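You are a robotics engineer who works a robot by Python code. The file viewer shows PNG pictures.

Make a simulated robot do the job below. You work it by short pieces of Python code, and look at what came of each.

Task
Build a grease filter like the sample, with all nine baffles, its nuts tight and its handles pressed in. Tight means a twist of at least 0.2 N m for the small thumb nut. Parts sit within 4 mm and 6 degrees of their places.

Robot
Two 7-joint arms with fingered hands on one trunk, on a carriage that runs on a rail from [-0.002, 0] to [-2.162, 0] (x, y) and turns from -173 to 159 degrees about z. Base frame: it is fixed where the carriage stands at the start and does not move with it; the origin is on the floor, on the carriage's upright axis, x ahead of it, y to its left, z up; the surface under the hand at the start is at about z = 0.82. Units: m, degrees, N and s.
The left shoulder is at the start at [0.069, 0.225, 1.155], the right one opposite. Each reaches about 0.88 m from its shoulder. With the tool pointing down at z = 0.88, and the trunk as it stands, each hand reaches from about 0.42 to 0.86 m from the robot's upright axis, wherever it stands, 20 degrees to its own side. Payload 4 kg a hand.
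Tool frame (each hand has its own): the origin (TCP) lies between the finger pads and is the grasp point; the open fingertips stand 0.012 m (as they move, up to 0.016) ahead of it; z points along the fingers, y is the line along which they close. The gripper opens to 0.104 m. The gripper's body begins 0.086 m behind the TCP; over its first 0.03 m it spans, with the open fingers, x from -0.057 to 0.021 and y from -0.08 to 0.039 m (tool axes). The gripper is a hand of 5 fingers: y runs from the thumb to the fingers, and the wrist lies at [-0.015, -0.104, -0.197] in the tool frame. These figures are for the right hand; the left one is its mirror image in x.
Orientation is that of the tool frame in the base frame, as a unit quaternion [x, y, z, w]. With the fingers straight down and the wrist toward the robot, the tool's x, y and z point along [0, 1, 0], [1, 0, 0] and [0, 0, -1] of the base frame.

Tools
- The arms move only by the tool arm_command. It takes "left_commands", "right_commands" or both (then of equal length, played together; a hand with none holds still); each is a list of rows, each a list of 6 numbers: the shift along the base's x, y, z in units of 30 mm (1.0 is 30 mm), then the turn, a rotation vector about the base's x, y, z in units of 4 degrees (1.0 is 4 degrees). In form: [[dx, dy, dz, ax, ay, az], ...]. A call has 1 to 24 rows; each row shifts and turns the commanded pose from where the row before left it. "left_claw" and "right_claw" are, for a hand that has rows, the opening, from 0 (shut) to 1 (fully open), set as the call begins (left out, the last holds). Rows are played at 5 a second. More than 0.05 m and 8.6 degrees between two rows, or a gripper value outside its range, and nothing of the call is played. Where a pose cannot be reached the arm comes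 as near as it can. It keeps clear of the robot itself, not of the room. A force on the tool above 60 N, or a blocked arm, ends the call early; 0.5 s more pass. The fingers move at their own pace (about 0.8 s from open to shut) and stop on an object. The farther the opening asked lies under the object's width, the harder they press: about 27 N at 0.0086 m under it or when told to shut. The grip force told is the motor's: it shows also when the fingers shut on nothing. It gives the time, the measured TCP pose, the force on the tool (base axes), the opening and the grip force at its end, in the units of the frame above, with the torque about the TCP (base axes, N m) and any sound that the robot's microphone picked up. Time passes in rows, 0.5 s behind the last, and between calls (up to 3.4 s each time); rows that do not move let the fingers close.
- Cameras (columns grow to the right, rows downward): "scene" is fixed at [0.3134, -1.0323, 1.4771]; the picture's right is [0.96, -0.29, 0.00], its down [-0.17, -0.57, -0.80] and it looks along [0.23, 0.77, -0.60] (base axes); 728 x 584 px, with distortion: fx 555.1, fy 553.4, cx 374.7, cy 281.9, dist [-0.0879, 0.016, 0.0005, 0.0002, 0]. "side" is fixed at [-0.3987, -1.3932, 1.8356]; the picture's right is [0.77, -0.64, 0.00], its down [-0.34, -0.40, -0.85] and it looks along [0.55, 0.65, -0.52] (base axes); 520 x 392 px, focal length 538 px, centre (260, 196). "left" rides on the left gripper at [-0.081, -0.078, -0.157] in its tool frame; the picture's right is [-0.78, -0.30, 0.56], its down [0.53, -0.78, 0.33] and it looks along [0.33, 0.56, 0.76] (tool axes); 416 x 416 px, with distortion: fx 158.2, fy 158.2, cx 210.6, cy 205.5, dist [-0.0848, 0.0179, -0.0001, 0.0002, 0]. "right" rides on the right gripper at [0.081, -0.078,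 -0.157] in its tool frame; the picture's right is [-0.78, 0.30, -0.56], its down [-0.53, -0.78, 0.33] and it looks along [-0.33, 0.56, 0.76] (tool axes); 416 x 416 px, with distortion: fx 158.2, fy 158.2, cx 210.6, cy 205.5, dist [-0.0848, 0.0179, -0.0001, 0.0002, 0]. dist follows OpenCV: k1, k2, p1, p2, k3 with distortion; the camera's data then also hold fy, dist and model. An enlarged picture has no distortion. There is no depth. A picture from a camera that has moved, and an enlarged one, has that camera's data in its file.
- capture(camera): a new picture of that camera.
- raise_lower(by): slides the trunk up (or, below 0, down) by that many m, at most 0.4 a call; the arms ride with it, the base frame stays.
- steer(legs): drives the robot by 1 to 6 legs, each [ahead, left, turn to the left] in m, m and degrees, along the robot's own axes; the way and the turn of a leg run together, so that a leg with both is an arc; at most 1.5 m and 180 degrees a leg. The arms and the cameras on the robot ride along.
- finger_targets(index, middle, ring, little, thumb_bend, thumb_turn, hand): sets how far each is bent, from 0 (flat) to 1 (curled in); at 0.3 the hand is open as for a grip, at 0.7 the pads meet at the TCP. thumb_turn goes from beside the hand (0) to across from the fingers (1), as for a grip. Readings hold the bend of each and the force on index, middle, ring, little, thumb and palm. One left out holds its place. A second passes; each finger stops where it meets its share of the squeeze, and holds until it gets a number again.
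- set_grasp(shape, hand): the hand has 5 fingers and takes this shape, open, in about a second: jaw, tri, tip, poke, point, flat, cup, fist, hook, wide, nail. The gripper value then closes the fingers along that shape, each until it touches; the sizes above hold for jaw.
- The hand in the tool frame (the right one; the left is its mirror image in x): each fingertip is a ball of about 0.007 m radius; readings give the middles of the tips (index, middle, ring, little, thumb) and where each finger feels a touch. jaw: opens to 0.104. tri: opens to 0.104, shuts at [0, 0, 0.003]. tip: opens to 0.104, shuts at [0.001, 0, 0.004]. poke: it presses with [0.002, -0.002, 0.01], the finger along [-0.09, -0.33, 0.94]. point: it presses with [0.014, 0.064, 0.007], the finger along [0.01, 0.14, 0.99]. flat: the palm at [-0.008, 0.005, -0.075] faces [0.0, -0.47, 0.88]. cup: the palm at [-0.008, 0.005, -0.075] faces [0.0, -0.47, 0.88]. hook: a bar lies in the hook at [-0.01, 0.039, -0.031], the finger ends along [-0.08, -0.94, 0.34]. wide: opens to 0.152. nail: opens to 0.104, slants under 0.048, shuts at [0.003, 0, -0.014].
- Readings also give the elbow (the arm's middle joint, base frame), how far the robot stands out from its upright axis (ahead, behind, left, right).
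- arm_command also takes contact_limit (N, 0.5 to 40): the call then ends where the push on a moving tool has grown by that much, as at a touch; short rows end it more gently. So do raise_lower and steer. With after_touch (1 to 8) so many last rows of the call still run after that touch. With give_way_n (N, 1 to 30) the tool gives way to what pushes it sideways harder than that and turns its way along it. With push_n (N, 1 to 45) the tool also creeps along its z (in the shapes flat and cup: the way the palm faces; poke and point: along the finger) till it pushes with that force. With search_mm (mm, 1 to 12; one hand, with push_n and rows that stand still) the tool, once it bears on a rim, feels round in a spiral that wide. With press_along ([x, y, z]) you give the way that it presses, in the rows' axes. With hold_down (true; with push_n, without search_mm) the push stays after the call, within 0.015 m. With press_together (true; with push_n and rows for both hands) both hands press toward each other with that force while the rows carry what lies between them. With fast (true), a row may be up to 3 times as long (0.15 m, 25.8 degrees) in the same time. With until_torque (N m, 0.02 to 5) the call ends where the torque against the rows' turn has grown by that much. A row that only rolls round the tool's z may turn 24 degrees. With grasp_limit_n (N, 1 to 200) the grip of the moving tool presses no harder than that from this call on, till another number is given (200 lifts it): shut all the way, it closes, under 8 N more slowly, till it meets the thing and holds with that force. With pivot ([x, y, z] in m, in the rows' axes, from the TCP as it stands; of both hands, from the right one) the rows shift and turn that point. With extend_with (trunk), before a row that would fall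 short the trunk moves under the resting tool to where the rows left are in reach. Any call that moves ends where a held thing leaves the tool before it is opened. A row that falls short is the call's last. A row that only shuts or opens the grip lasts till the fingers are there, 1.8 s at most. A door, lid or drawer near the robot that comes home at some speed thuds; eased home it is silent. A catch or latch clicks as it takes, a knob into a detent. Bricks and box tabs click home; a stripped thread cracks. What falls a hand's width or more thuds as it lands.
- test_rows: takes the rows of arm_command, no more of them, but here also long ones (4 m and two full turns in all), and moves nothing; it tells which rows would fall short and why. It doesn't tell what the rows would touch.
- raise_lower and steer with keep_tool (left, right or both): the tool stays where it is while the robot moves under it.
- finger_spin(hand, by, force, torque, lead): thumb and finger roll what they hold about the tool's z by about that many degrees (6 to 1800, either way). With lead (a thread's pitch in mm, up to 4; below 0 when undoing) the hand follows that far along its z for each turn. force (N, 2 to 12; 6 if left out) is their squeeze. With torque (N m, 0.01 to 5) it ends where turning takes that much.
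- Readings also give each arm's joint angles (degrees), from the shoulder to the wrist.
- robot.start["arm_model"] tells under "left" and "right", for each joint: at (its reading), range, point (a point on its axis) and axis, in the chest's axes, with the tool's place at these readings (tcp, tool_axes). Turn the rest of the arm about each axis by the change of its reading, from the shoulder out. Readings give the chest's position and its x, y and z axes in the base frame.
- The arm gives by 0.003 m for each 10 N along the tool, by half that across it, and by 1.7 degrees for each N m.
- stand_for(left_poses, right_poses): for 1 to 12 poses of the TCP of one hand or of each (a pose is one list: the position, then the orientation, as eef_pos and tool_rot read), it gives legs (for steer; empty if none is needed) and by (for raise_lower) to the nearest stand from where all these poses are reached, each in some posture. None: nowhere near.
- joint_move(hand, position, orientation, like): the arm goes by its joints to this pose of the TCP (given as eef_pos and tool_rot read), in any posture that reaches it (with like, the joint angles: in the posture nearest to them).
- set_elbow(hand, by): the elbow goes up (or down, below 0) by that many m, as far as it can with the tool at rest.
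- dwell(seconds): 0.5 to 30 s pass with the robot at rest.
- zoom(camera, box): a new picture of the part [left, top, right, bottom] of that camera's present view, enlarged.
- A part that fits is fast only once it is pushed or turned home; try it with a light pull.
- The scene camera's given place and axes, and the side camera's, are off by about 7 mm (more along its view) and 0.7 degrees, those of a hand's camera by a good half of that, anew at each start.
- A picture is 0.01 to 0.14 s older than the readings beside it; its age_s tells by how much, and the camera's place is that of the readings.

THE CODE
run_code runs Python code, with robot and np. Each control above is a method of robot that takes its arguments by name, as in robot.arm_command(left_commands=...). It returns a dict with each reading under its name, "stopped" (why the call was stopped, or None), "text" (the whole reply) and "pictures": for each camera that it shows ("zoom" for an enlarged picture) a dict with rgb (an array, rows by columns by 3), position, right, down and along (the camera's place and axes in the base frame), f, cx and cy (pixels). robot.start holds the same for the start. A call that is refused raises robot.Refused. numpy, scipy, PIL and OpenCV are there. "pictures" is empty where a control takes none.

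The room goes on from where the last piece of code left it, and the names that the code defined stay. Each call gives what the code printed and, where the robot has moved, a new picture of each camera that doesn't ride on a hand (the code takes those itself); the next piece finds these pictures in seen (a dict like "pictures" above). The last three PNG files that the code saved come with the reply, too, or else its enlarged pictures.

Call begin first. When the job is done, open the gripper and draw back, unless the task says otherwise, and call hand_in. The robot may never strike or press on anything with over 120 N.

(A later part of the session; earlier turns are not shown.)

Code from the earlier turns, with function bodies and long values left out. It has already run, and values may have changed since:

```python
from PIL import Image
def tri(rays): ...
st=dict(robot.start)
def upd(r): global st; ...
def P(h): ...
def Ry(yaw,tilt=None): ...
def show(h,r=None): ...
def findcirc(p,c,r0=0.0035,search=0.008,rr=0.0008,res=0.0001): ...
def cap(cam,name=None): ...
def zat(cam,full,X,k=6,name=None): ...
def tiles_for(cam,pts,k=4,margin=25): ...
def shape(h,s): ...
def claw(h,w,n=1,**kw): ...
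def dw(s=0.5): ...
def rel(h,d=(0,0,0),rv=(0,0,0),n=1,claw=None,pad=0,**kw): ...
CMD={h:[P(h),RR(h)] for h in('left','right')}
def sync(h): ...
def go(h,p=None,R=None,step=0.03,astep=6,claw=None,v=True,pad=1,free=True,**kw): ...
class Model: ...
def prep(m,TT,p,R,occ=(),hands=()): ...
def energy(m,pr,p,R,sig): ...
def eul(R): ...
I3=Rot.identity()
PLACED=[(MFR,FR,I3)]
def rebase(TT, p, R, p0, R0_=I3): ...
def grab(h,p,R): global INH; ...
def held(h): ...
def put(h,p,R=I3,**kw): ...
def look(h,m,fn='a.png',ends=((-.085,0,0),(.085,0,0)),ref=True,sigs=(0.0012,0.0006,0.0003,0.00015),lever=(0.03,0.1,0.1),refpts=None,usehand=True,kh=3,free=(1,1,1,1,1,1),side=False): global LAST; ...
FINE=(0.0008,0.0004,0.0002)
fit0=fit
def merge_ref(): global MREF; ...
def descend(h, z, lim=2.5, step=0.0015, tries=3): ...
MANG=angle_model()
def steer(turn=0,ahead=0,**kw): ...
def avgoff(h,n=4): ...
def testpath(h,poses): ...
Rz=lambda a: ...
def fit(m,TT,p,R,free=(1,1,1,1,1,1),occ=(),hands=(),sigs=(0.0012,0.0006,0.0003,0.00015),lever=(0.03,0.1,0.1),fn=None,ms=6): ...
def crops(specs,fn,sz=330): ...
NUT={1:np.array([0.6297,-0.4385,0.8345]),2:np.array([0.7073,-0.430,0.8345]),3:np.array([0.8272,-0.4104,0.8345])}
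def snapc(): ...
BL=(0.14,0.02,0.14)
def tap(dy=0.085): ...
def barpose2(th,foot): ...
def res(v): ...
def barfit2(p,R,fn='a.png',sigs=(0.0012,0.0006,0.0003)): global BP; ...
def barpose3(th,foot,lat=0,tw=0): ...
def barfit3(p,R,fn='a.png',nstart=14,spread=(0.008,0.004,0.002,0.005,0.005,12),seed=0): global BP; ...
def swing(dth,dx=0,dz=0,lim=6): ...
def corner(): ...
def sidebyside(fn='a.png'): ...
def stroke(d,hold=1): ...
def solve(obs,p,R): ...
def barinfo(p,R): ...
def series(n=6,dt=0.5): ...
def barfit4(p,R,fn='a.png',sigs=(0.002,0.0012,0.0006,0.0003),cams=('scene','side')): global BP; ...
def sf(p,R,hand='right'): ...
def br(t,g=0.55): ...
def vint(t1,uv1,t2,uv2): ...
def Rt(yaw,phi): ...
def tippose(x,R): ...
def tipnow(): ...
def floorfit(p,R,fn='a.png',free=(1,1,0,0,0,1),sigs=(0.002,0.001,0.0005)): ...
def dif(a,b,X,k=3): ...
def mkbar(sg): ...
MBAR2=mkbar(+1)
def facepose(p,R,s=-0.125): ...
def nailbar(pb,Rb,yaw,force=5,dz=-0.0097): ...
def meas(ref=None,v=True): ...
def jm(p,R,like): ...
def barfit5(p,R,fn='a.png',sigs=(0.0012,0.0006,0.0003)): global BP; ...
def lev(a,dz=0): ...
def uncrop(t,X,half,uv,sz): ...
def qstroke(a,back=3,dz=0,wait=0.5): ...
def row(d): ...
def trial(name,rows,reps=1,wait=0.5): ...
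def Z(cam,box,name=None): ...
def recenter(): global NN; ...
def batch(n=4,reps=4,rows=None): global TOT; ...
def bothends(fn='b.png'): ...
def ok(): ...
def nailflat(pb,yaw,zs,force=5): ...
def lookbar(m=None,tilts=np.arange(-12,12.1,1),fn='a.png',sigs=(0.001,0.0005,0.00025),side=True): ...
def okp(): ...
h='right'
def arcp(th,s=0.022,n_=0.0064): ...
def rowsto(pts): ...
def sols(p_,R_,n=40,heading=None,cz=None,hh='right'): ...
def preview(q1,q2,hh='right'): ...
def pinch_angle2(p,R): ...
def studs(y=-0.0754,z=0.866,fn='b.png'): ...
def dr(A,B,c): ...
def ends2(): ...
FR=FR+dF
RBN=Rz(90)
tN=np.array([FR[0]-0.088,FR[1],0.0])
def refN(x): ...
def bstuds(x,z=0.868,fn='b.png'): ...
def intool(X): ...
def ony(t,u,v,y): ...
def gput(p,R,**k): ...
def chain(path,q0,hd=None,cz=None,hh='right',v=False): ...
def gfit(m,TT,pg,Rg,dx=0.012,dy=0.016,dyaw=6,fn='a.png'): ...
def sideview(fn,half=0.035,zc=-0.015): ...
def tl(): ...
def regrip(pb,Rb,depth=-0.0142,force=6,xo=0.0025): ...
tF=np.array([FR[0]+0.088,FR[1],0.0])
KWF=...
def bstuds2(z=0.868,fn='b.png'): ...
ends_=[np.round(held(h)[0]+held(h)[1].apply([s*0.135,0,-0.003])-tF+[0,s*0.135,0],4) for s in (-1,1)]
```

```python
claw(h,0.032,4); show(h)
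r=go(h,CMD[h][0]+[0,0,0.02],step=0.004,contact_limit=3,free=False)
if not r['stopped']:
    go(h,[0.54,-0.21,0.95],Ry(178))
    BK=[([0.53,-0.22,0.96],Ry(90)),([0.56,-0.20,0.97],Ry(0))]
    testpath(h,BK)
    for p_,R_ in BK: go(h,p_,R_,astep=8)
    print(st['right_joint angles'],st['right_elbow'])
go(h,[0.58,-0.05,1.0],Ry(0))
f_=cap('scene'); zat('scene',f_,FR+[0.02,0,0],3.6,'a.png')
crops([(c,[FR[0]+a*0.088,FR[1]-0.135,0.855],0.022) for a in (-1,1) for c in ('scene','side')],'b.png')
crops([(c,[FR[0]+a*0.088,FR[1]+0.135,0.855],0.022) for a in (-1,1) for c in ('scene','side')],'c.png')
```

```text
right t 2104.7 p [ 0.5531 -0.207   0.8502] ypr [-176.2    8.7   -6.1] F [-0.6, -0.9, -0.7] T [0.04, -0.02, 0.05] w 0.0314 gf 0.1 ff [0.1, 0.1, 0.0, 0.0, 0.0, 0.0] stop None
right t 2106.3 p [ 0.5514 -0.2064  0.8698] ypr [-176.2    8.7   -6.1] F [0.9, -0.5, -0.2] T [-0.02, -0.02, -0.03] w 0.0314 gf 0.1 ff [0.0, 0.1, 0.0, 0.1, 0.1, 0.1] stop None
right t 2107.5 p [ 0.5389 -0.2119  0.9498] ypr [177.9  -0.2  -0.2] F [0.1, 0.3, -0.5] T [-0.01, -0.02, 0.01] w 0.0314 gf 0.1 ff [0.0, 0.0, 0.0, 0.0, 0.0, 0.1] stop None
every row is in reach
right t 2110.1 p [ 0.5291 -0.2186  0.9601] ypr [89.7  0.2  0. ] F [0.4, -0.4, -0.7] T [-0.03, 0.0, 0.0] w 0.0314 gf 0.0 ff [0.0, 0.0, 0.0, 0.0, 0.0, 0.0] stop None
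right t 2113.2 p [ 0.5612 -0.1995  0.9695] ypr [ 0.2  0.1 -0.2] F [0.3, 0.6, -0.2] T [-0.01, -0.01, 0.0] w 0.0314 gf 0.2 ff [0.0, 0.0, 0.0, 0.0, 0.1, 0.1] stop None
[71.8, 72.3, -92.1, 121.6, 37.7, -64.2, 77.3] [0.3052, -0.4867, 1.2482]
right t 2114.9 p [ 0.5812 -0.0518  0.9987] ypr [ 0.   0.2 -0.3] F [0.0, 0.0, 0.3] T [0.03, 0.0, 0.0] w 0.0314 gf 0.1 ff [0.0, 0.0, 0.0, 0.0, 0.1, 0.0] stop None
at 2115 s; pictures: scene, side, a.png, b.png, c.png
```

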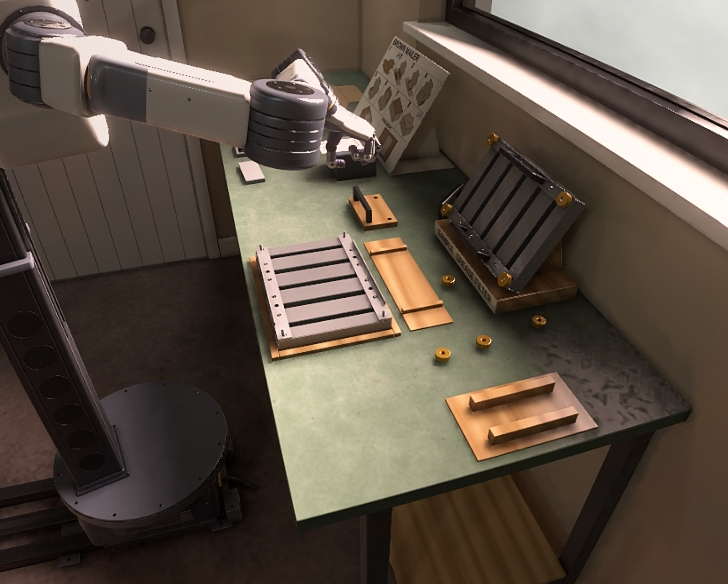

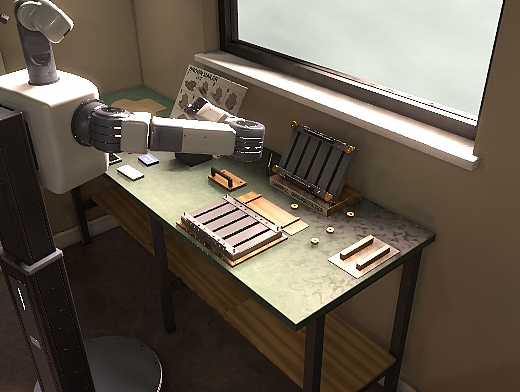

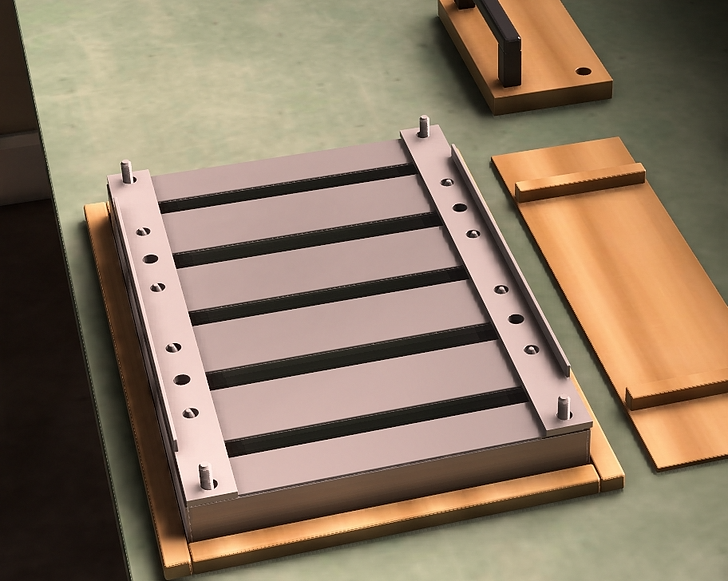

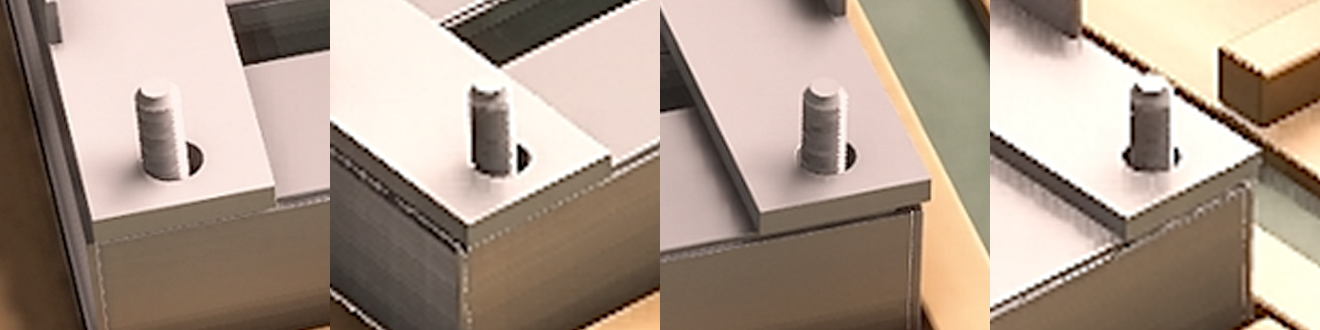

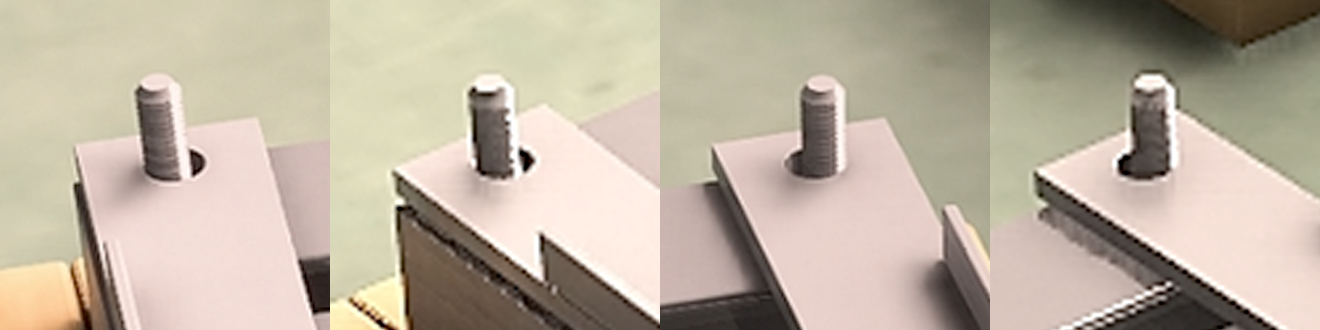

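```python
PLACED[10]=(MANG,np.array([FR[0],FR[1]-0.135,0.8516]),I3); PLACED[11]=(MANG,np.array([FR[0],FR[1]+0.135,0.8516]),Rz(180))
PLACED[12]=(MBAR2,tN+[0.0005,0,0.8546],RBN); PLACED.append((MBAR2,tF+[0,0,0.8546],Rz(270))); merge_ref()
NUT[1]=np.array([0.629,-0.438,0.8345]); NUT[4]=np.array([0.716,-0.25,0.8345]); print(NUT)
crops([('scene',[NUT[i][0],NUT[i][1],0.829],0.02) for i in (1,2,3,4)],'a.png')
crops([('side',[NUT[i][0],NUT[i][1],0.829],0.02) for i in (1,2,3,4)],'b.png')
crops([('scene',[0.782,-0.348,0.887],0.025),('side',[0.782,-0.348,0.887],0.025),(h,[0.782,-0.078,0.887],0.025)],'c.png',sz=400)
```

```text
{1: array([ 0.629 , -0.438 ,  0.8345]), 2: array([ 0.7073, -0.43  ,  0.8345]), 3: array([ 0.8272, -0.4104,  0.8345]), 4: array([ 0.716 , -0.25  ,  0.8345])}
at 2115 s; pictures: a.png, b.png, c.png
```

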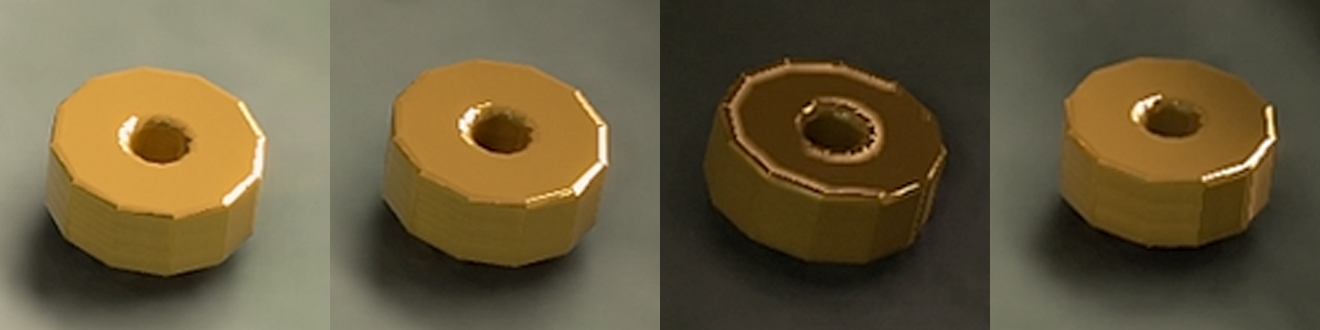

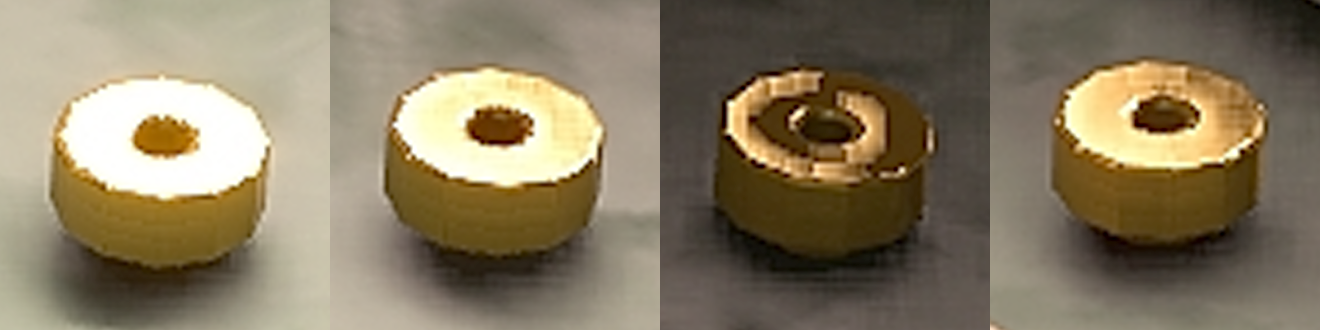

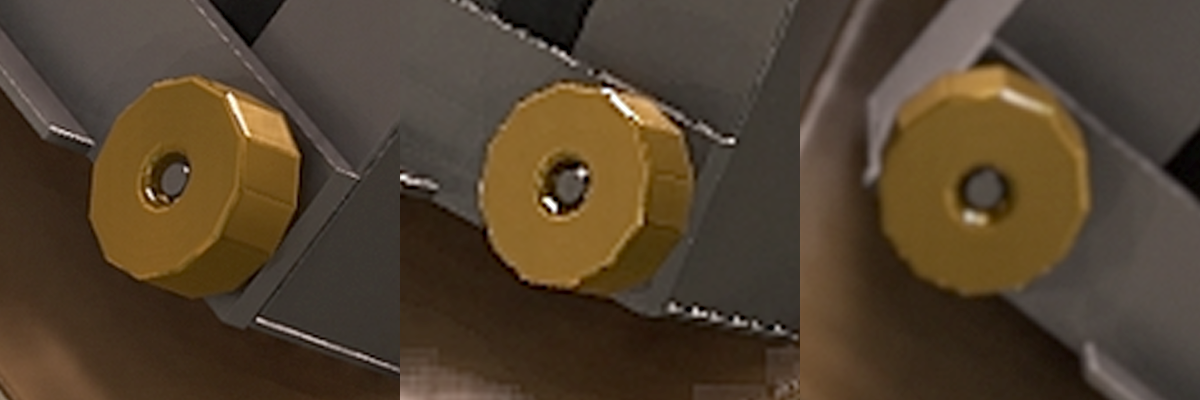

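```python
def mknut(rc=0.013,ht=0.010):
    m=Model(); c=[np.array([rc*np.cos(a),rc*np.sin(a),0]) for a in np.radians(15+30*np.arange(13))]
    for a,b in zip(c[:-1],c[1:]):
        m.seg(a,b,0.0008); m.seg(a-[0,0,ht],b-[0,0,ht],0.0008); m.seg(a,a-[0,0,ht],0.002)
    m.circ((0,0,0),0.0041,24)
    for a,b in ((0.012,0.0033),(0.0033,0.012),(0.009,0.009),(0.0105,0.006),(0.006,0.0105)): m.box(np.array([-a,-b,-ht]),np.array([a,b,-0.0001]))
    return m.done()
MNUT=mknut(); NL=(0.013,0.013,0.013)
def fitnut(TT,pg,Rg=I3,free=(1,1,1,0,0,1),hands=(),fn=None,span=0.003,yaws=range(-15,15,5),occ=()):
    pr=prep(MNUT,TT,pg,Rg,occ,hands); best=(-1e9,); g=np.arange(-span,span+1e-6,0.001)
    for a in g:
        for b in g:
            for y in yaws:
                e=energy(MNUT,pr,pg+[a,b,0],Rg*Rz(y),0.0006)
                if e>best[0]: best=(e,pg+[a,b,0],Rg*Rz(y))
    return fit0(MNUT,TT,best[1],best[2],free,occ,hands,(0.0006,0.0003,0.00015),NL,fn)
NUTP={}
ims=[]
for i in (1,2,3,4):
    TT=tiles_for('scene',[NUT[i]],k=6)+tiles_for('side',[NUT[i]],k=6)
    p_,R_,q=fitnut(TT,NUT[i].copy(),fn='t.png'); NUTP[i]=(p_,eul(R_)[2]); print(i,p_,eul(R_),q); ims.append(Image.open('t.png').copy())
W_=sum(i.size[0] for i in ims); im=Image.new('RGB',(W_,max(i.size[1] for i in ims))); x_=0
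for i in ims: im.paste(i,(x_,0)); x_+=i.size[0]
im=im.resize((int(im.size[0]*1.6),int(im.size[1]*1.6))); im.save('a.png')
STUD={}
for a in (-1,1):
    for b in (-1,1):
        X=np.array([FR[0]+a*0.088,FR[1]+b*0.135,0.8686]); rr=[]
        for c in ('scene','side'):
            t=tiles_for(c,[X],k=6)[0]; Y,r_,s_,vis=findcirc(t,X,r0=0.0020,search=0.0015,rr=0.0003); rr.append((np.array(t['position']),(Y-t['position'])/np.linalg.norm(Y-t['position']))); print(a,b,c,np.round((Y-X)*1e3,2),round(r_*1e3,2),end=' | ')
        Y,e=tri(rr); print(np.round((Y-X)*1e3,2)); STUD[a,b]=X
```

```text
1 [ 0.6273 -0.4386  0.8345] [0.   0.   2.73] 1.0293541415245269
2 [ 0.707  -0.4299  0.8347] [0.   0.   3.75] 1.0390974731195097
3 [ 0.8285 -0.4096  0.8335] [0.   0.   6.86] 0.8417737581967855
4 [ 0.7178 -0.2487  0.8349] [ 0.    0.   10.13] 1.0142022526432581
-1 -1 scene [-1.98 -2.44  0.  ] 1.28 | -1 -1 side [-1.25 -0.47  0.  ] 1.33 | [-1.92 -1.78  0.3 ]
-1 1 scene [ 0.22 -1.23  0.  ] 1.97 | -1 1 side [-0.38 -1.01  0.  ] 2.03 | [ 0.31  0.16 -0.88]
1 -1 scene [-0.49 -0.12  0.  ] 1.86 | 1 -1 side [-0.75 -0.11  0.  ] 2.02 | [-0.32  0.37 -0.44]
1 1 scene [-0.49 -1.41  0.  ] 2.01 | 1 1 side [-0.74 -0.85  0.  ] 2.1 | [-0.15 -0.07 -0.72]
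at 2115 s; pictures: t.png, a.png
```

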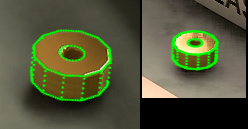

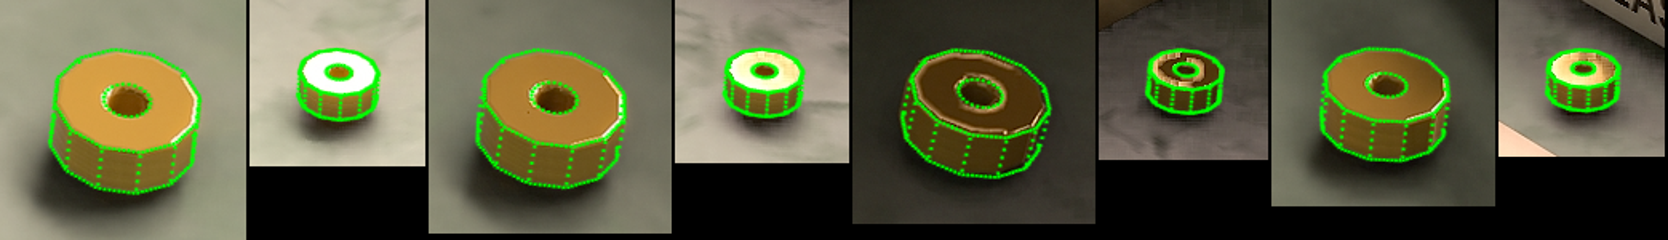

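```python
def getnut(c,yaw,z=0.8332,force=8,zhi=0.90):
    Rg=Ry(yaw); xy=(np.array(c)-Rg.apply([0.0007,-0.0005,0]))[:2]
    go(h,[xy[0],xy[1],zhi],Rg,claw=0.036/0.104,v=False); print(st[h+'_joint angles'],st[h+'_elbow'])
    go(h,[xy[0],xy[1],0.853],step=0.012,v=False); o=avgoff(h,3)
    r=go(h,np.array([xy[0],xy[1],z])-o,step=0.003,contact_limit=3,free=False)
    if P(h)[2]>z+0.003: return False
    claw(h,0.0,4,grasp_limit_n=force); show(h); tl()
    CMD[h][0]=CMD[h][0]+o; grab(h,np.array([xy[0],xy[1],0.8345])+Rg.apply([0.0007,-0.0005,0]),Rz(yaw))
    go(h,CMD[h][0]+[0,0,0.016],step=0.008,v=False,free=False); go(h,CMD[h][0]+[0,0,0.035],step=0.015,free=False); tl(); return True
def looknut(fn='a.png',cams=('scene','side'),free=(1,1,1,1,1,1),extra=()):
    p,R=held(h); TT=[]
    for c in cams: TT+=tiles_for(c,[p],k=6)
    TT+=tiles_for(h,[p],k=5)
    p2,R2,q=fit0(MNUT,TT,p,R,free,(),(),(0.0008,0.0004,0.0002),NL,fn); print('nut',p2,eul(R2),round(q,2),'vs',np.round((p2-p)*1e3,1),'in hand',intool(p2)); return p2,R2
go(h,[0.60,-0.36,0.97],Ry(30)); shape(h,'tip'); sync(h)
c,yw=NUTP[1]
if getnut(c,yw+30):
    p_=held(h)[0]; crops([('scene',p_,0.03),('side',p_,0.03),(h,p_,0.03)],'b.png',sz=450)
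```

```text
right t 2117.8 p [ 0.6006 -0.357   0.971 ] ypr [30.  -0.1 -0.2] F [0.5, -0.4, 0.7] T [0.0, 0.03, 0.01] w 0.0314 gf 0.0 ff [0.1, 0.1, 0.1, 0.0, 0.0, 0.1] stop None
[65.2, 79.6, -94.4, 71.4, 128.0, -32.2, -52.1] [0.2655, -0.5077, 1.2486]
[[-0.0007 -0.0014  0.0001]
 [-0.0011 -0.0001  0.0007]
 [-0.0001 -0.0008  0.    ]]
right t 2127.4 p [ 0.6278 -0.4397  0.8322] ypr [32.8  0.2 -0. ] F [0.0, 0.0, -0.3] T [0.03, 0.03, 0.01] w 0.0363 gf 0.1 ff [0.0, 0.0, 0.0, 0.0, 0.0, 0.0] stop None
right t 2129.5 p [ 0.6278 -0.4396  0.8323] ypr [32.8  0.2 -0. ] F [-0.3, -0.1, -0.1] T [-0.01, 0.0, 0.02] w 0.0197 gf 8.5 ff [7.1, 0.1, 0.1, 0.1, 7.2, 0.1] stop None
   w 0.0197 gf 8.5 ff [7.1, 0.1, 0.1, 0.1, 7.2, 0.1] [-0.0004, 0.016, 0.0042] [0.0001, -0.0187, 0.0028] touch [0.0005, 0.0117, 0.0043] [0.0002, -0.0128, 0.0021] None
right t 2131.7 p [ 0.6274 -0.4399  0.8827] ypr [32.8  0.2 -0.1] F [-0.4, -0.2, 0.6] T [-0.01, 0.0, -0.01] w 0.0196 gf 7.7 ff [7.2, 0.0, 0.0, 0.1, 7.2, 0.0] stop None
   w 0.0196 gf 7.7 ff [7.2, 0.0, 0.0, 0.1, 7.2, 0.0] [-0.0004, 0.016, 0.0042] [0.0001, -0.0187, 0.0028] touch [-0.0002, 0.0115, 0.0044] [-0.0001, -0.0126, 0.003] None
at 2132 s; pictures: scene, side, b.png
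```

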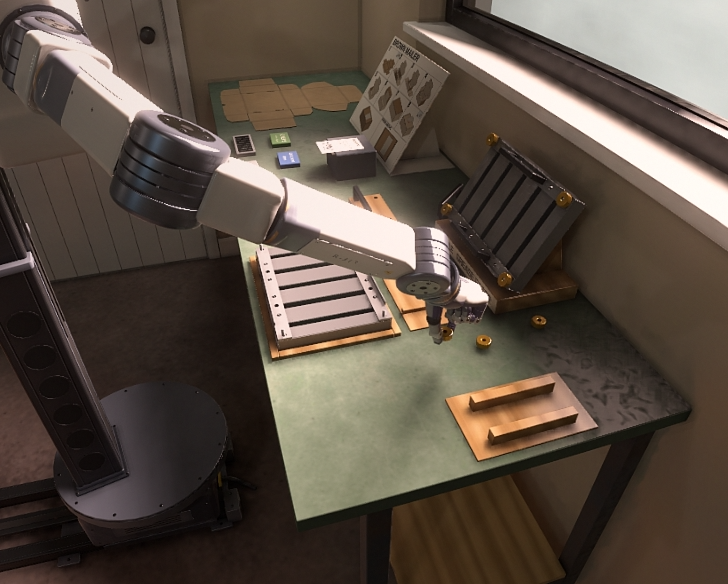

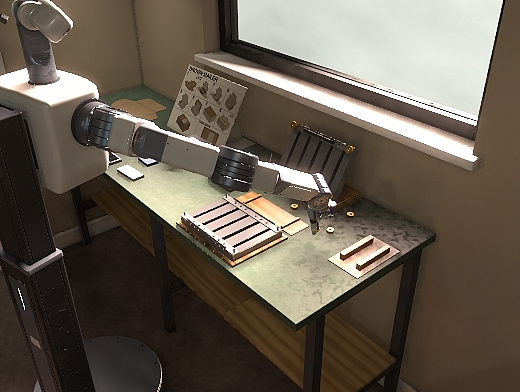

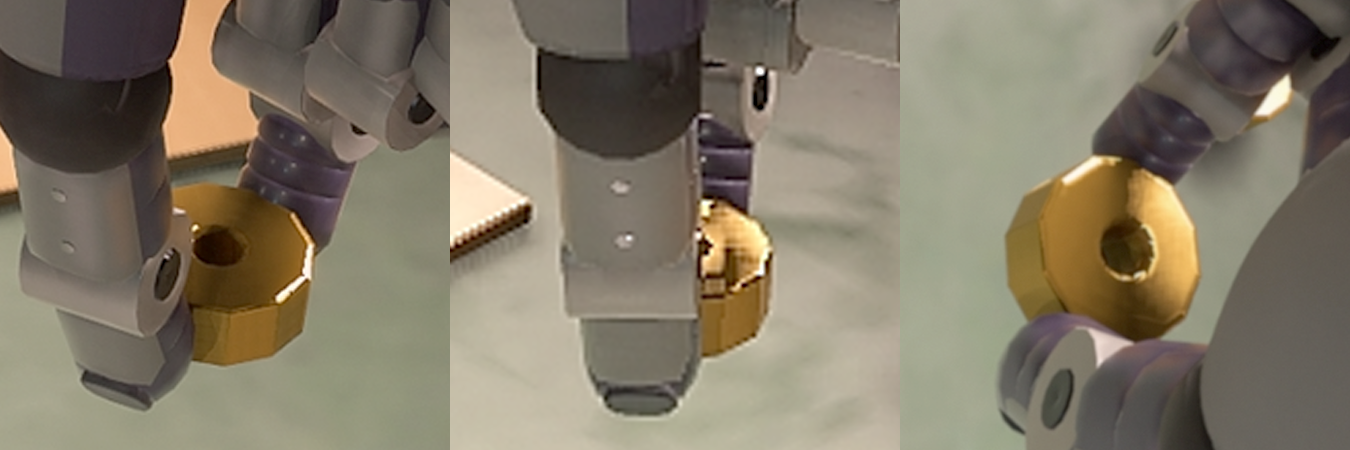

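```python
S=STUD[1,-1].copy(); S[2]=0.868
put(h,S+[0,0,0.035],Rz(15),step=0.015); print(st[h+'_joint angles'],st[h+'_elbow'], st[h+" joints allow a turn about the tool's z of"])
put(h,S+[0,0,0.0145+0.006],Rz(15),step=0.005,free=False); dw()
pn,Rn=looknut()
crops([('scene',S+[0,0,0.008],0.028),('side',S+[0,0,0.008],0.028),(h,S+[0,0,0.008],0.028)],'b.png',sz=450)
```

```text
right t 2133.9 p [ 0.5555 -0.3438  0.9025] ypr [15.  -0.1 -0.1] F [0.1, 0.5, -0.3] T [0.0, 0.04, 0.01] w 0.0196 gf 7.7 ff [7.1, 0.0, 0.0, 0.0, 7.1, 0.1] stop None
[66.3, 88.0, -99.5, 106.4, 50.1, -26.0, 42.3] [0.2238, -0.5258, 1.2713] [150.0, 0.0]
right t 2135.0 p [ 0.5538 -0.3459  0.8863] ypr [15.1  0.  -0. ] F [-0.1, -0.1, -0.8] T [0.01, -0.03, -0.02] w 0.0195 gf 7.7 ff [7.2, 0.0, 0.1, 0.1, 7.2, 0.1] stop None
nut [ 0.5523 -0.3467  0.8873] [-1.06  2.74 14.63] 0.88 vs [-1.9 -2.2 -1.2] in hand [-0.0006 -0.0018 -0.0009]
at 2136 s; pictures: scene, side, a.png, b.png
```

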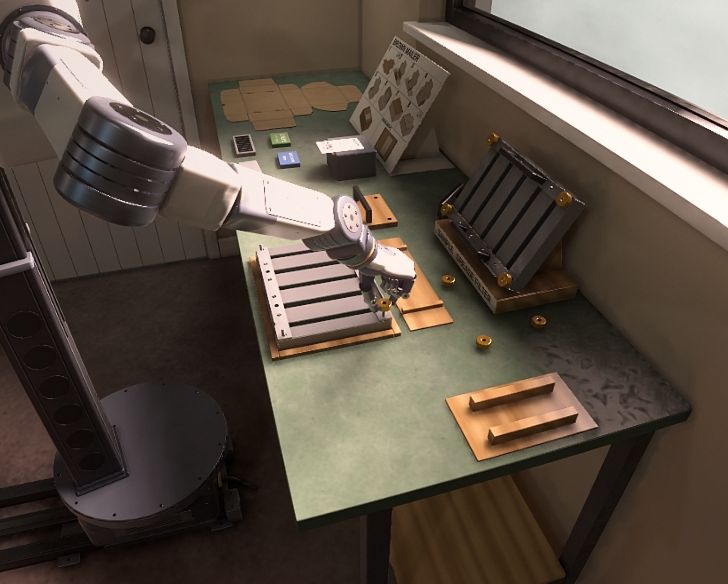

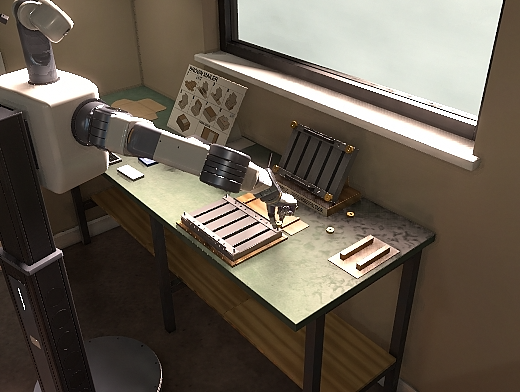

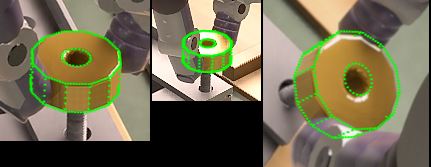

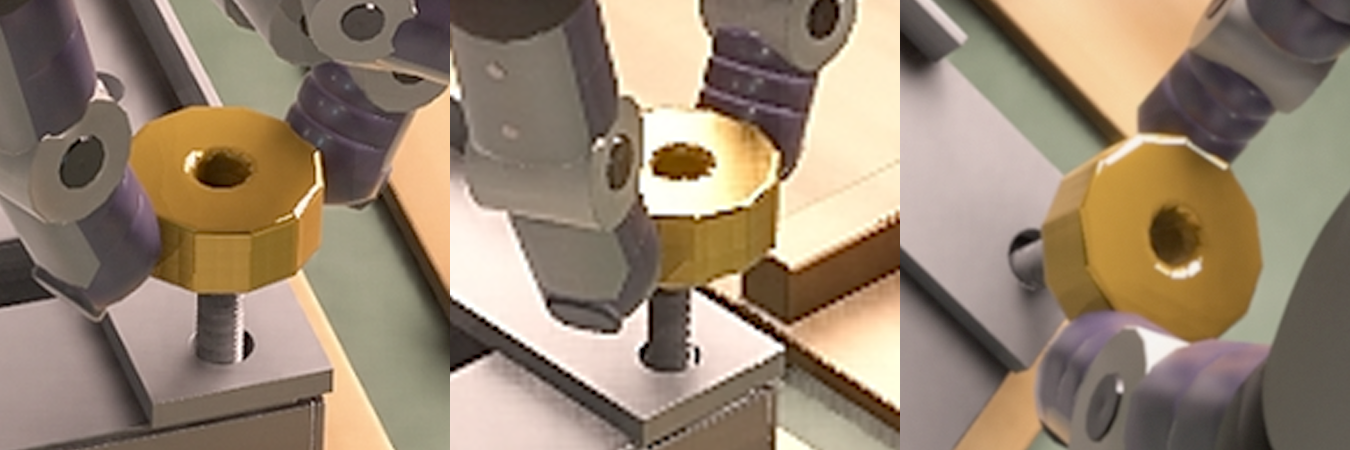

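```python
grab(h,pn,Rn)
go(h,CMD[h][0]+[0,0,0.03],step=0.01,v=False); inh=INH; pc=P(h).copy()
steer(-14,keep_tool='right'); show(h); print(P(h)-pc,st[h+'_joint angles'],st[h+'_elbow'], st[h+" joints allow a turn about the tool's z of"])
for k in (12,13):
    m,p_,R_=PLACED[k]; EE=[p_+R_.apply([s,0,0]) for s in (-.12,-.05,.05,.12)]
    TT=tiles_for('scene',EE,k=6,margin=60)
    p2,R2,q=fit(m,TT,p_,R_,free=(1,1,0,0,0,1),hands=[h],lever=BL,sigs=FINE); print(np.round((p2-p_)*1e3,2),eul(R2),q); PLACED[k]=(m,p2,R2)
def mklocal():
    global MLOC
    m=Model(); pts=[];tan=[]
    for mm,p,R in PLACED[12:14]:
        pts.append(R.apply(mm.pts)+p-FR); tan.append(R.apply(mm.tan))
    m.pts=np.vstack(pts);m.tan=np.vstack(tan); MLOC=m
mklocal()
def looknut2(S,fn='a.png',cams=('scene','side'),free=(1,1,1,1,1,1),v=True):
    p,R=held(h); TT=[]
    for c in cams: TT+=tiles_for(c,[p],k=6)
    sy=-np.sign(S[1]-FR[1]); TH_=tiles_for(h,[(p+S)/2,np.array([S[0],S[1]+sy*0.05,0.855]),np.array([S[0],S[1]+sy*0.09,0.855])],k=3.5,margin=45)
    pf,Rf,q=fit(MLOC,TH_,FR,I3,free=(1,1,0,0,0,0),occ=[(MNUT,p,R)]+PLACED[12:],hands=[h],lever=(.1,.1,.1),sigs=(0.0012,0.0006,0.0003,0.0002),fn='c.png' if v else None)
    print('hand cam off',np.round((pf-FR)*1e3,2),round(q,2)); TT+=rebase(TH_,pf,Rf,FR)
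    p2,R2,q=fit0(MNUT,TT,p,R,free,(),(),(0.0008,0.0004,0.0002),NL,fn); grab(h,p2,R2)
    print('nut top',np.round((p2-S)*1e3,1),'bottom',np.round((p2+R2.apply([0,0,-0.0145])-S)*1e3,1),eul(R2),round(q,2),'in hand',intool(p2)); return p2,R2
put(h,S+[0,0,0.0145+0.005],Rz(15),step=0.008,free=False); dw(); pn,Rn=looknut2(S)
```

```text
[-0.0005, -0.0027, -0.7] None
[]
right t 2139.5 p [ 0.555  -0.3469  0.917 ] ypr [15.   0.1 -0.1] F [-1.1, -1.5, -1.1] T [-0.03, 0.0, 0.01] w 0.0192 gf 8.1 ff [7.4, 0.0, 0.0, 0.0, 7.4, 0.0] stop None
[-0.0001 -0.0002  0.0003] [76.4, 67.8, -102.1, 99.9, 59.0, -33.2, 33.3] [0.2039, -0.5329, 1.2446] [150.0, 0.0]
[1.2  0.53 0.  ] [ 0.    0.   89.85] 1.0815937023672184
[-0.22  1.91  0.  ] [  0.     0.   -89.57] 1.0402369340096367
right t 2140.9 p [ 0.5564 -0.342   0.8874] ypr [15.6 -2.5  1.6] F [-0.4, 1.0, -0.1] T [-0.04, 0.04, -0.02] w 0.0192 gf 8.0 ff [7.2, 0.1, 0.1, 0.0, 7.4, 0.0] stop None
hand cam off [ 1.24 -0.1   0.  ] 1.32
nut top [ 1.1  1.9 20.1] bottom [1.  1.9 5.6] [-0.07  0.5  13.62] 0.95 in hand [-0.0003 -0.0013 -0.001 ]
at 2141 s; pictures: scene, side, c.png, a.png
```

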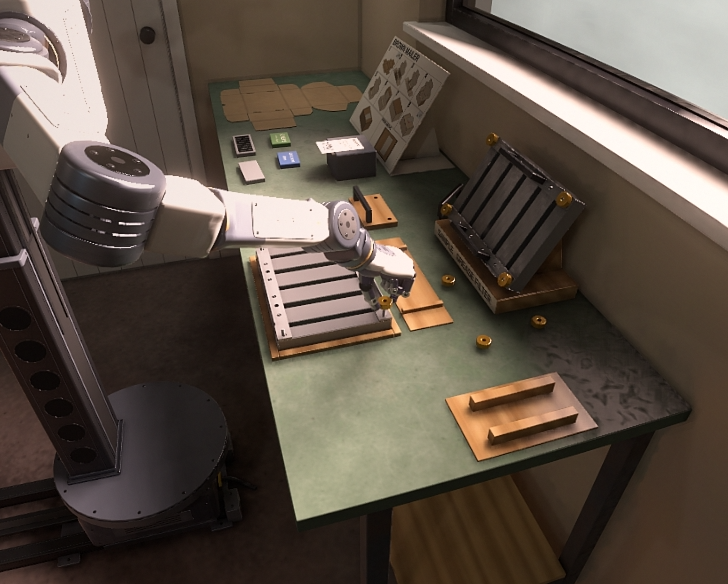

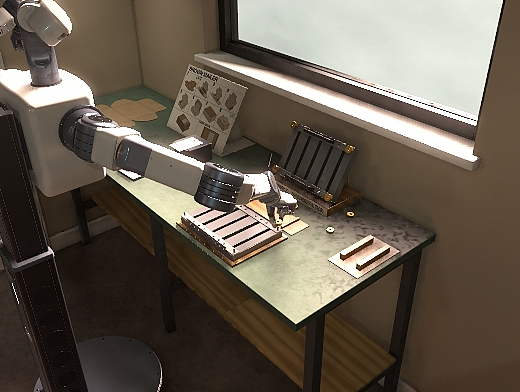

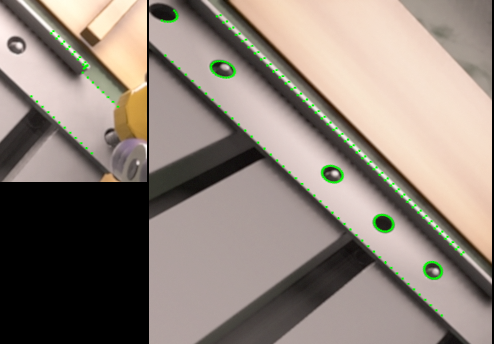

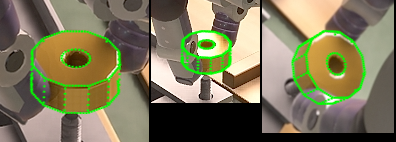

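```python
rel(h,[-0.0008,-0.0014,-0.003],n=2,pad=2); dw(); pn,Rn=looknut2(S,v=False)
crops([('scene',S+[0,0,0.004],0.025),('side',S+[0,0,0.004],0.025),(h,S+[0,0,0.0],0.025)],'b.png',sz=450)
```

```text
hand cam off [-0.2  -0.51  0.  ] 1.14
nut top [ 0.2  1.6 16.5] bottom [-0.1  1.5  2. ] [ 0.06  0.87 12.9 ] 0.93 in hand [-0.0005 -0.0006 -0.0003]
at 2143 s; pictures: scene, side, a.png, b.png
```

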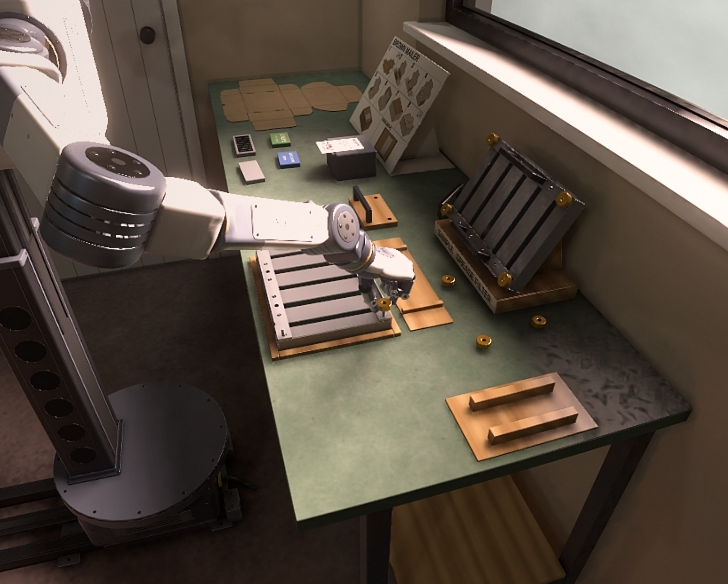

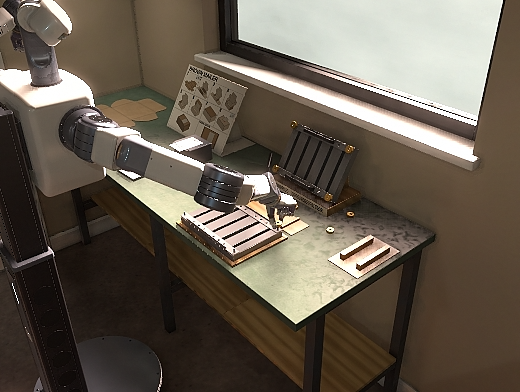

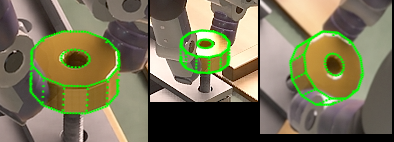

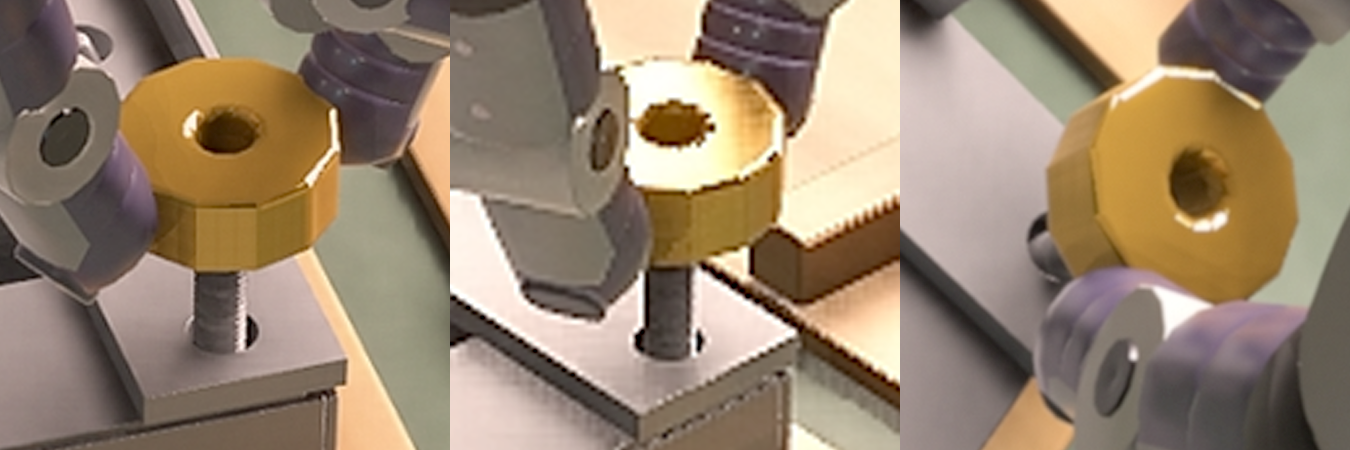

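```python
rel(h,[0,-0.0011,0],n=1,pad=2)
z0_=P(h)[2]
r=go(h,CMD[h][0]+[0,0,-0.007],step=0.001,contact_limit=2.0,free=False)
dw(0.8); show(h); tl(); print('dz',P(h)[2]-z0_)
pn,Rn=looknut2(S,v=False)
crops([('scene',S+[0,0,0.004],0.025),('side',S+[0,0,0.004],0.025),(h,S+[0,0,0.0],0.025)],'b.png',sz=450)
```

```text
right t 2145.3 p [ 0.5557 -0.3446  0.8778] ypr [15.6 -2.5  1.6] F [-1.1, -0.3, -0.2] T [0.01, 0.0, -0.02] w 0.0192 gf 8.6 ff [7.0, 0.0, 0.0, 0.1, 7.6, 0.0] stop None
right t 2146.1 p [ 0.5558 -0.3446  0.8779] ypr [15.6 -2.5  1.6] F [-0.6, 0.4, -0.2] T [0.03, -0.01, 0.0] w 0.0192 gf 8.3 ff [6.8, 0.0, 0.0, 0.0, 7.8, 0.0] stop None
   w 0.0192 gf 8.3 ff [6.8, 0.0, 0.0, 0.0, 7.8, 0.0] [-0.0004, 0.016, 0.0042] [0.0004, -0.0186, 0.0031] touch [-0.0002, 0.012, 0.0043] [0.0012, -0.0129, 0.0026] None
dz -0.005599999999999938
hand cam off [-0.46 -0.61  0.  ] 1.16
nut top [ 0.5 -0.  10.2] bottom [ 0.1  0.6 -4.3] [ 2.87  1.01 12.96] 0.91 in hand [ 0.0004 -0.001  -0.0003]
at 2146 s; pictures: scene, side, a.png, b.png
```

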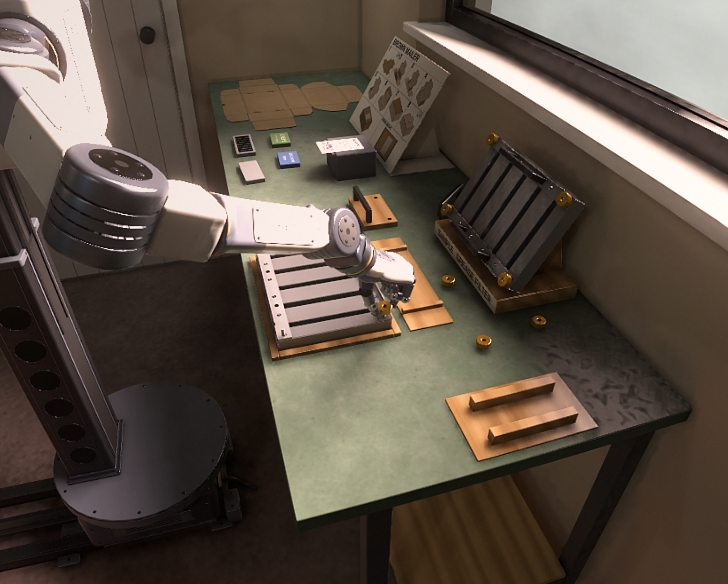

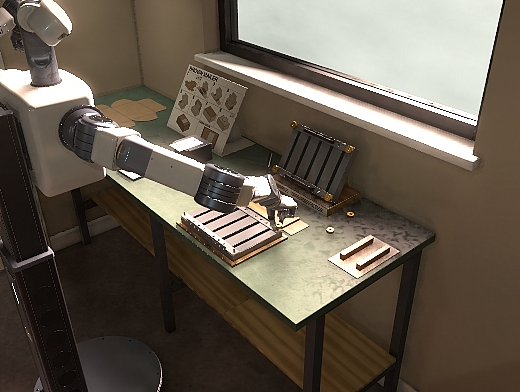

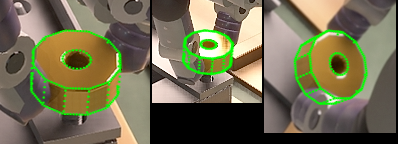

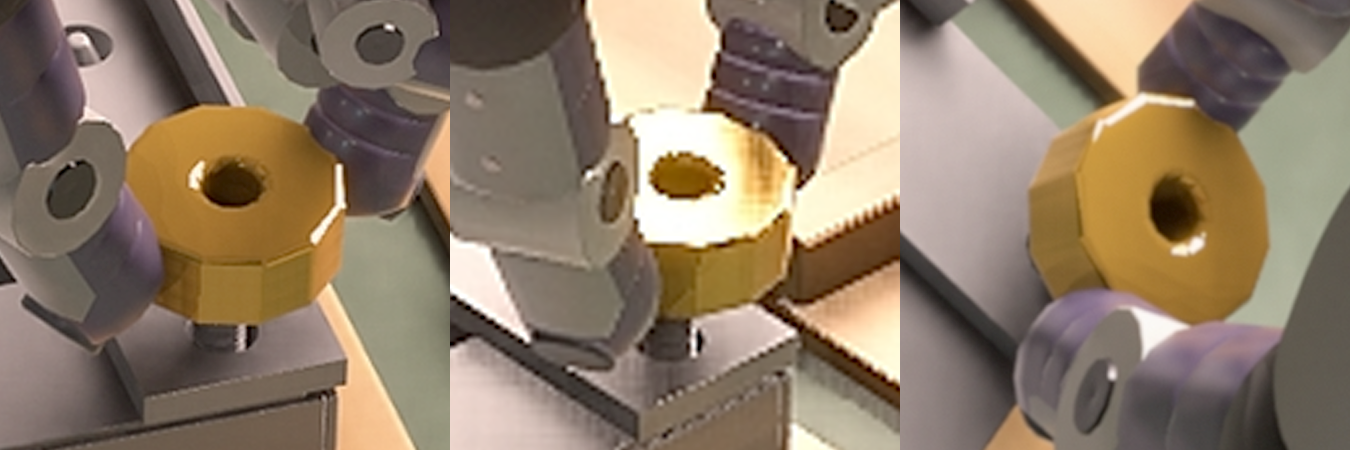

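```python
go(h,CMD[h][0]+[0,0.0003,0],Ry(15.6),free=False)
z0_=P(h)[2]
r=go(h,CMD[h][0]+[0,0,-0.005],step=0.001,contact_limit=2.0,free=False)
dw(0.8); show(h); tl(); print('dz',P(h)[2]-z0_, st.get('sound'))
pn,Rn=looknut2(S,v=False)
print(r['text'][-400:])
```

```text
right t 2146.8 p [ 0.5555 -0.3457  0.8785] ypr [15.5  0.  -0. ] F [-0.5, 1.0, -0.5] T [0.02, -0.01, 0.0] w 0.0192 gf 7.4 ff [7.4, 0.0, 0.1, 0.1, 7.5, 0.0] stop None
right t 2148.8 p [ 0.5553 -0.3441  0.8716] ypr [15.5  0.  -0. ] F [-0.7, 0.6, -1.7] T [-0.01, -0.01, -0.03] w 0.0192 gf 7.8 ff [7.3, 0.0, 0.0, 0.1, 7.4, 0.2] stop stopped in row 6 (right hand): the force on the tool changed by as much as was asked; the commanded pose now lies on the row's line, as far along as the tool got
right t 2149.7 p [ 0.5553 -0.3441  0.8716] ypr [15.5  0.  -0. ] F [-0.6, 1.2, -2.2] T [0.0, -0.06, -0.01] w 0.0192 gf 7.7 ff [7.3, 0.0, 0.0, 0.1, 7.5, 0.0] stop None
   w 0.0192 gf 7.7 ff [7.3, 0.0, 0.0, 0.1, 7.5, 0.0] [-0.0004, 0.016, 0.0042] [0.0004, -0.0186, 0.0031] touch [-0.0001, 0.0121, 0.0039] [0.0004, -0.0136, 0.003] None
dz -0.006899999999999906 None
hand cam off [1.3  1.61 0.  ] 1.36
nut top [-0.2  0.7  5.1] bottom [-0.8  0.3 -9.4] [-1.15  2.78 12.46] 0.91 in hand [ 0.0007 -0.0011 -0.0015]
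own, up): [-0.778, 0.162]
robot x, y, heading: [-0.0005, -0.0027, -0.7]
stands out: [0.606, 2.382, 0.714, 0.593]
chest position: [-0.0008, 0.0001, 1.2834]
chest axes: [[0.9999, -0.0104, -0.0001], [0.0104, 0.9999, 0.0], [0.0001, 0.0, 1.0]]
stopped in row 6 (right hand): the force on the tool changed by as much as was asked; the commanded pose now lies on the row's line, as far along as the tool got
at 2150 s; pictures: scene, side, a.png
```

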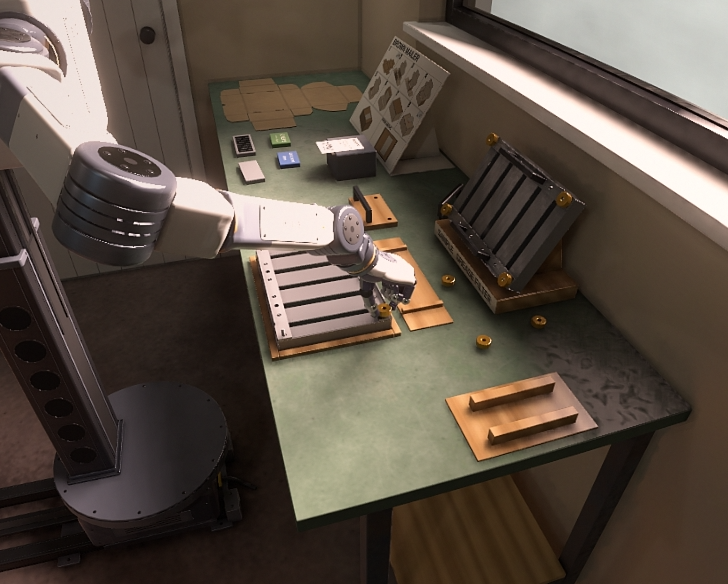

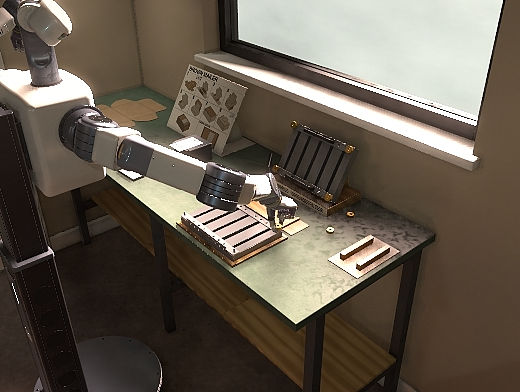

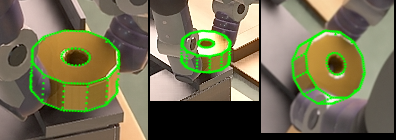

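```python
r=upd(robot.finger_spin(hand=h,by=720,force=6,torque=0.1,lead=1.0)); sync(h); show(h); tl()
print([l for l in r['text'].split('\n') if not l.startswith(('left_','right_','chest','robot x','stands'))])
def nutz(S,zg,fn='a.png',cams=('scene','side'),yaws=range(-15,15,5)):
    TT=[]
    for c in cams: TT+=tiles_for(c,[S],k=6)
    pg=np.array([S[0],S[1],zg]); pr=prep(MNUT,TT,pg,I3,(),()); best=max((energy(MNUT,pr,pg+[0,0,dz],Rz(y),0.0004),dz,y) for dz in np.arange(-0.004,0.0041,0.0005) for y in yaws)
    p2,R2,q=fit0(MNUT,TT,pg+[0,0,best[1]],Rz(best[2]),(0,0,1,0,0,1),(),(),(0.0004,0.0002),NL,fn); print('nut top z',round(p2[2],4),'yaw',eul(R2)[2],round(q,2)); return p2[2]
nutz(S,0.872); crops([('scene',S+[0,0,-0.004],0.025),('side',S+[0,0,-0.004],0.025),(h,S+[0,0,-0.004],0.025)],'b.png',sz=450)
```

```text
right t 2187.6 p [ 0.5546 -0.3428  0.872 ] ypr [15.5  0.  -0. ] F [-0.6, 0.2, 0.2] T [-0.02, 0.05, 0.0] w 0.0235 gf 0.1 ff [0.1, 0.0, 0.0, 0.0, 0.0, 0.1] stop None
   w 0.0235 gf 0.1 ff [0.1, 0.0, 0.0, 0.0, 0.0, 0.1] [0.0075, 0.019, 0.004] [-0.0061, -0.0198, 0.0036] touch [-0.0001, 0.0121, 0.0039] [0.0004, -0.0136, 0.003] None
['time: 2187.6', 'trunk travel left (down, up): [-0.778, 0.162]', 'fingers rolled: 724.0', 'strokes: 19']
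nut top z 0.8708 yaw 15.41 0.77
at 2188 s; pictures: scene, side, a.png, b.png
```

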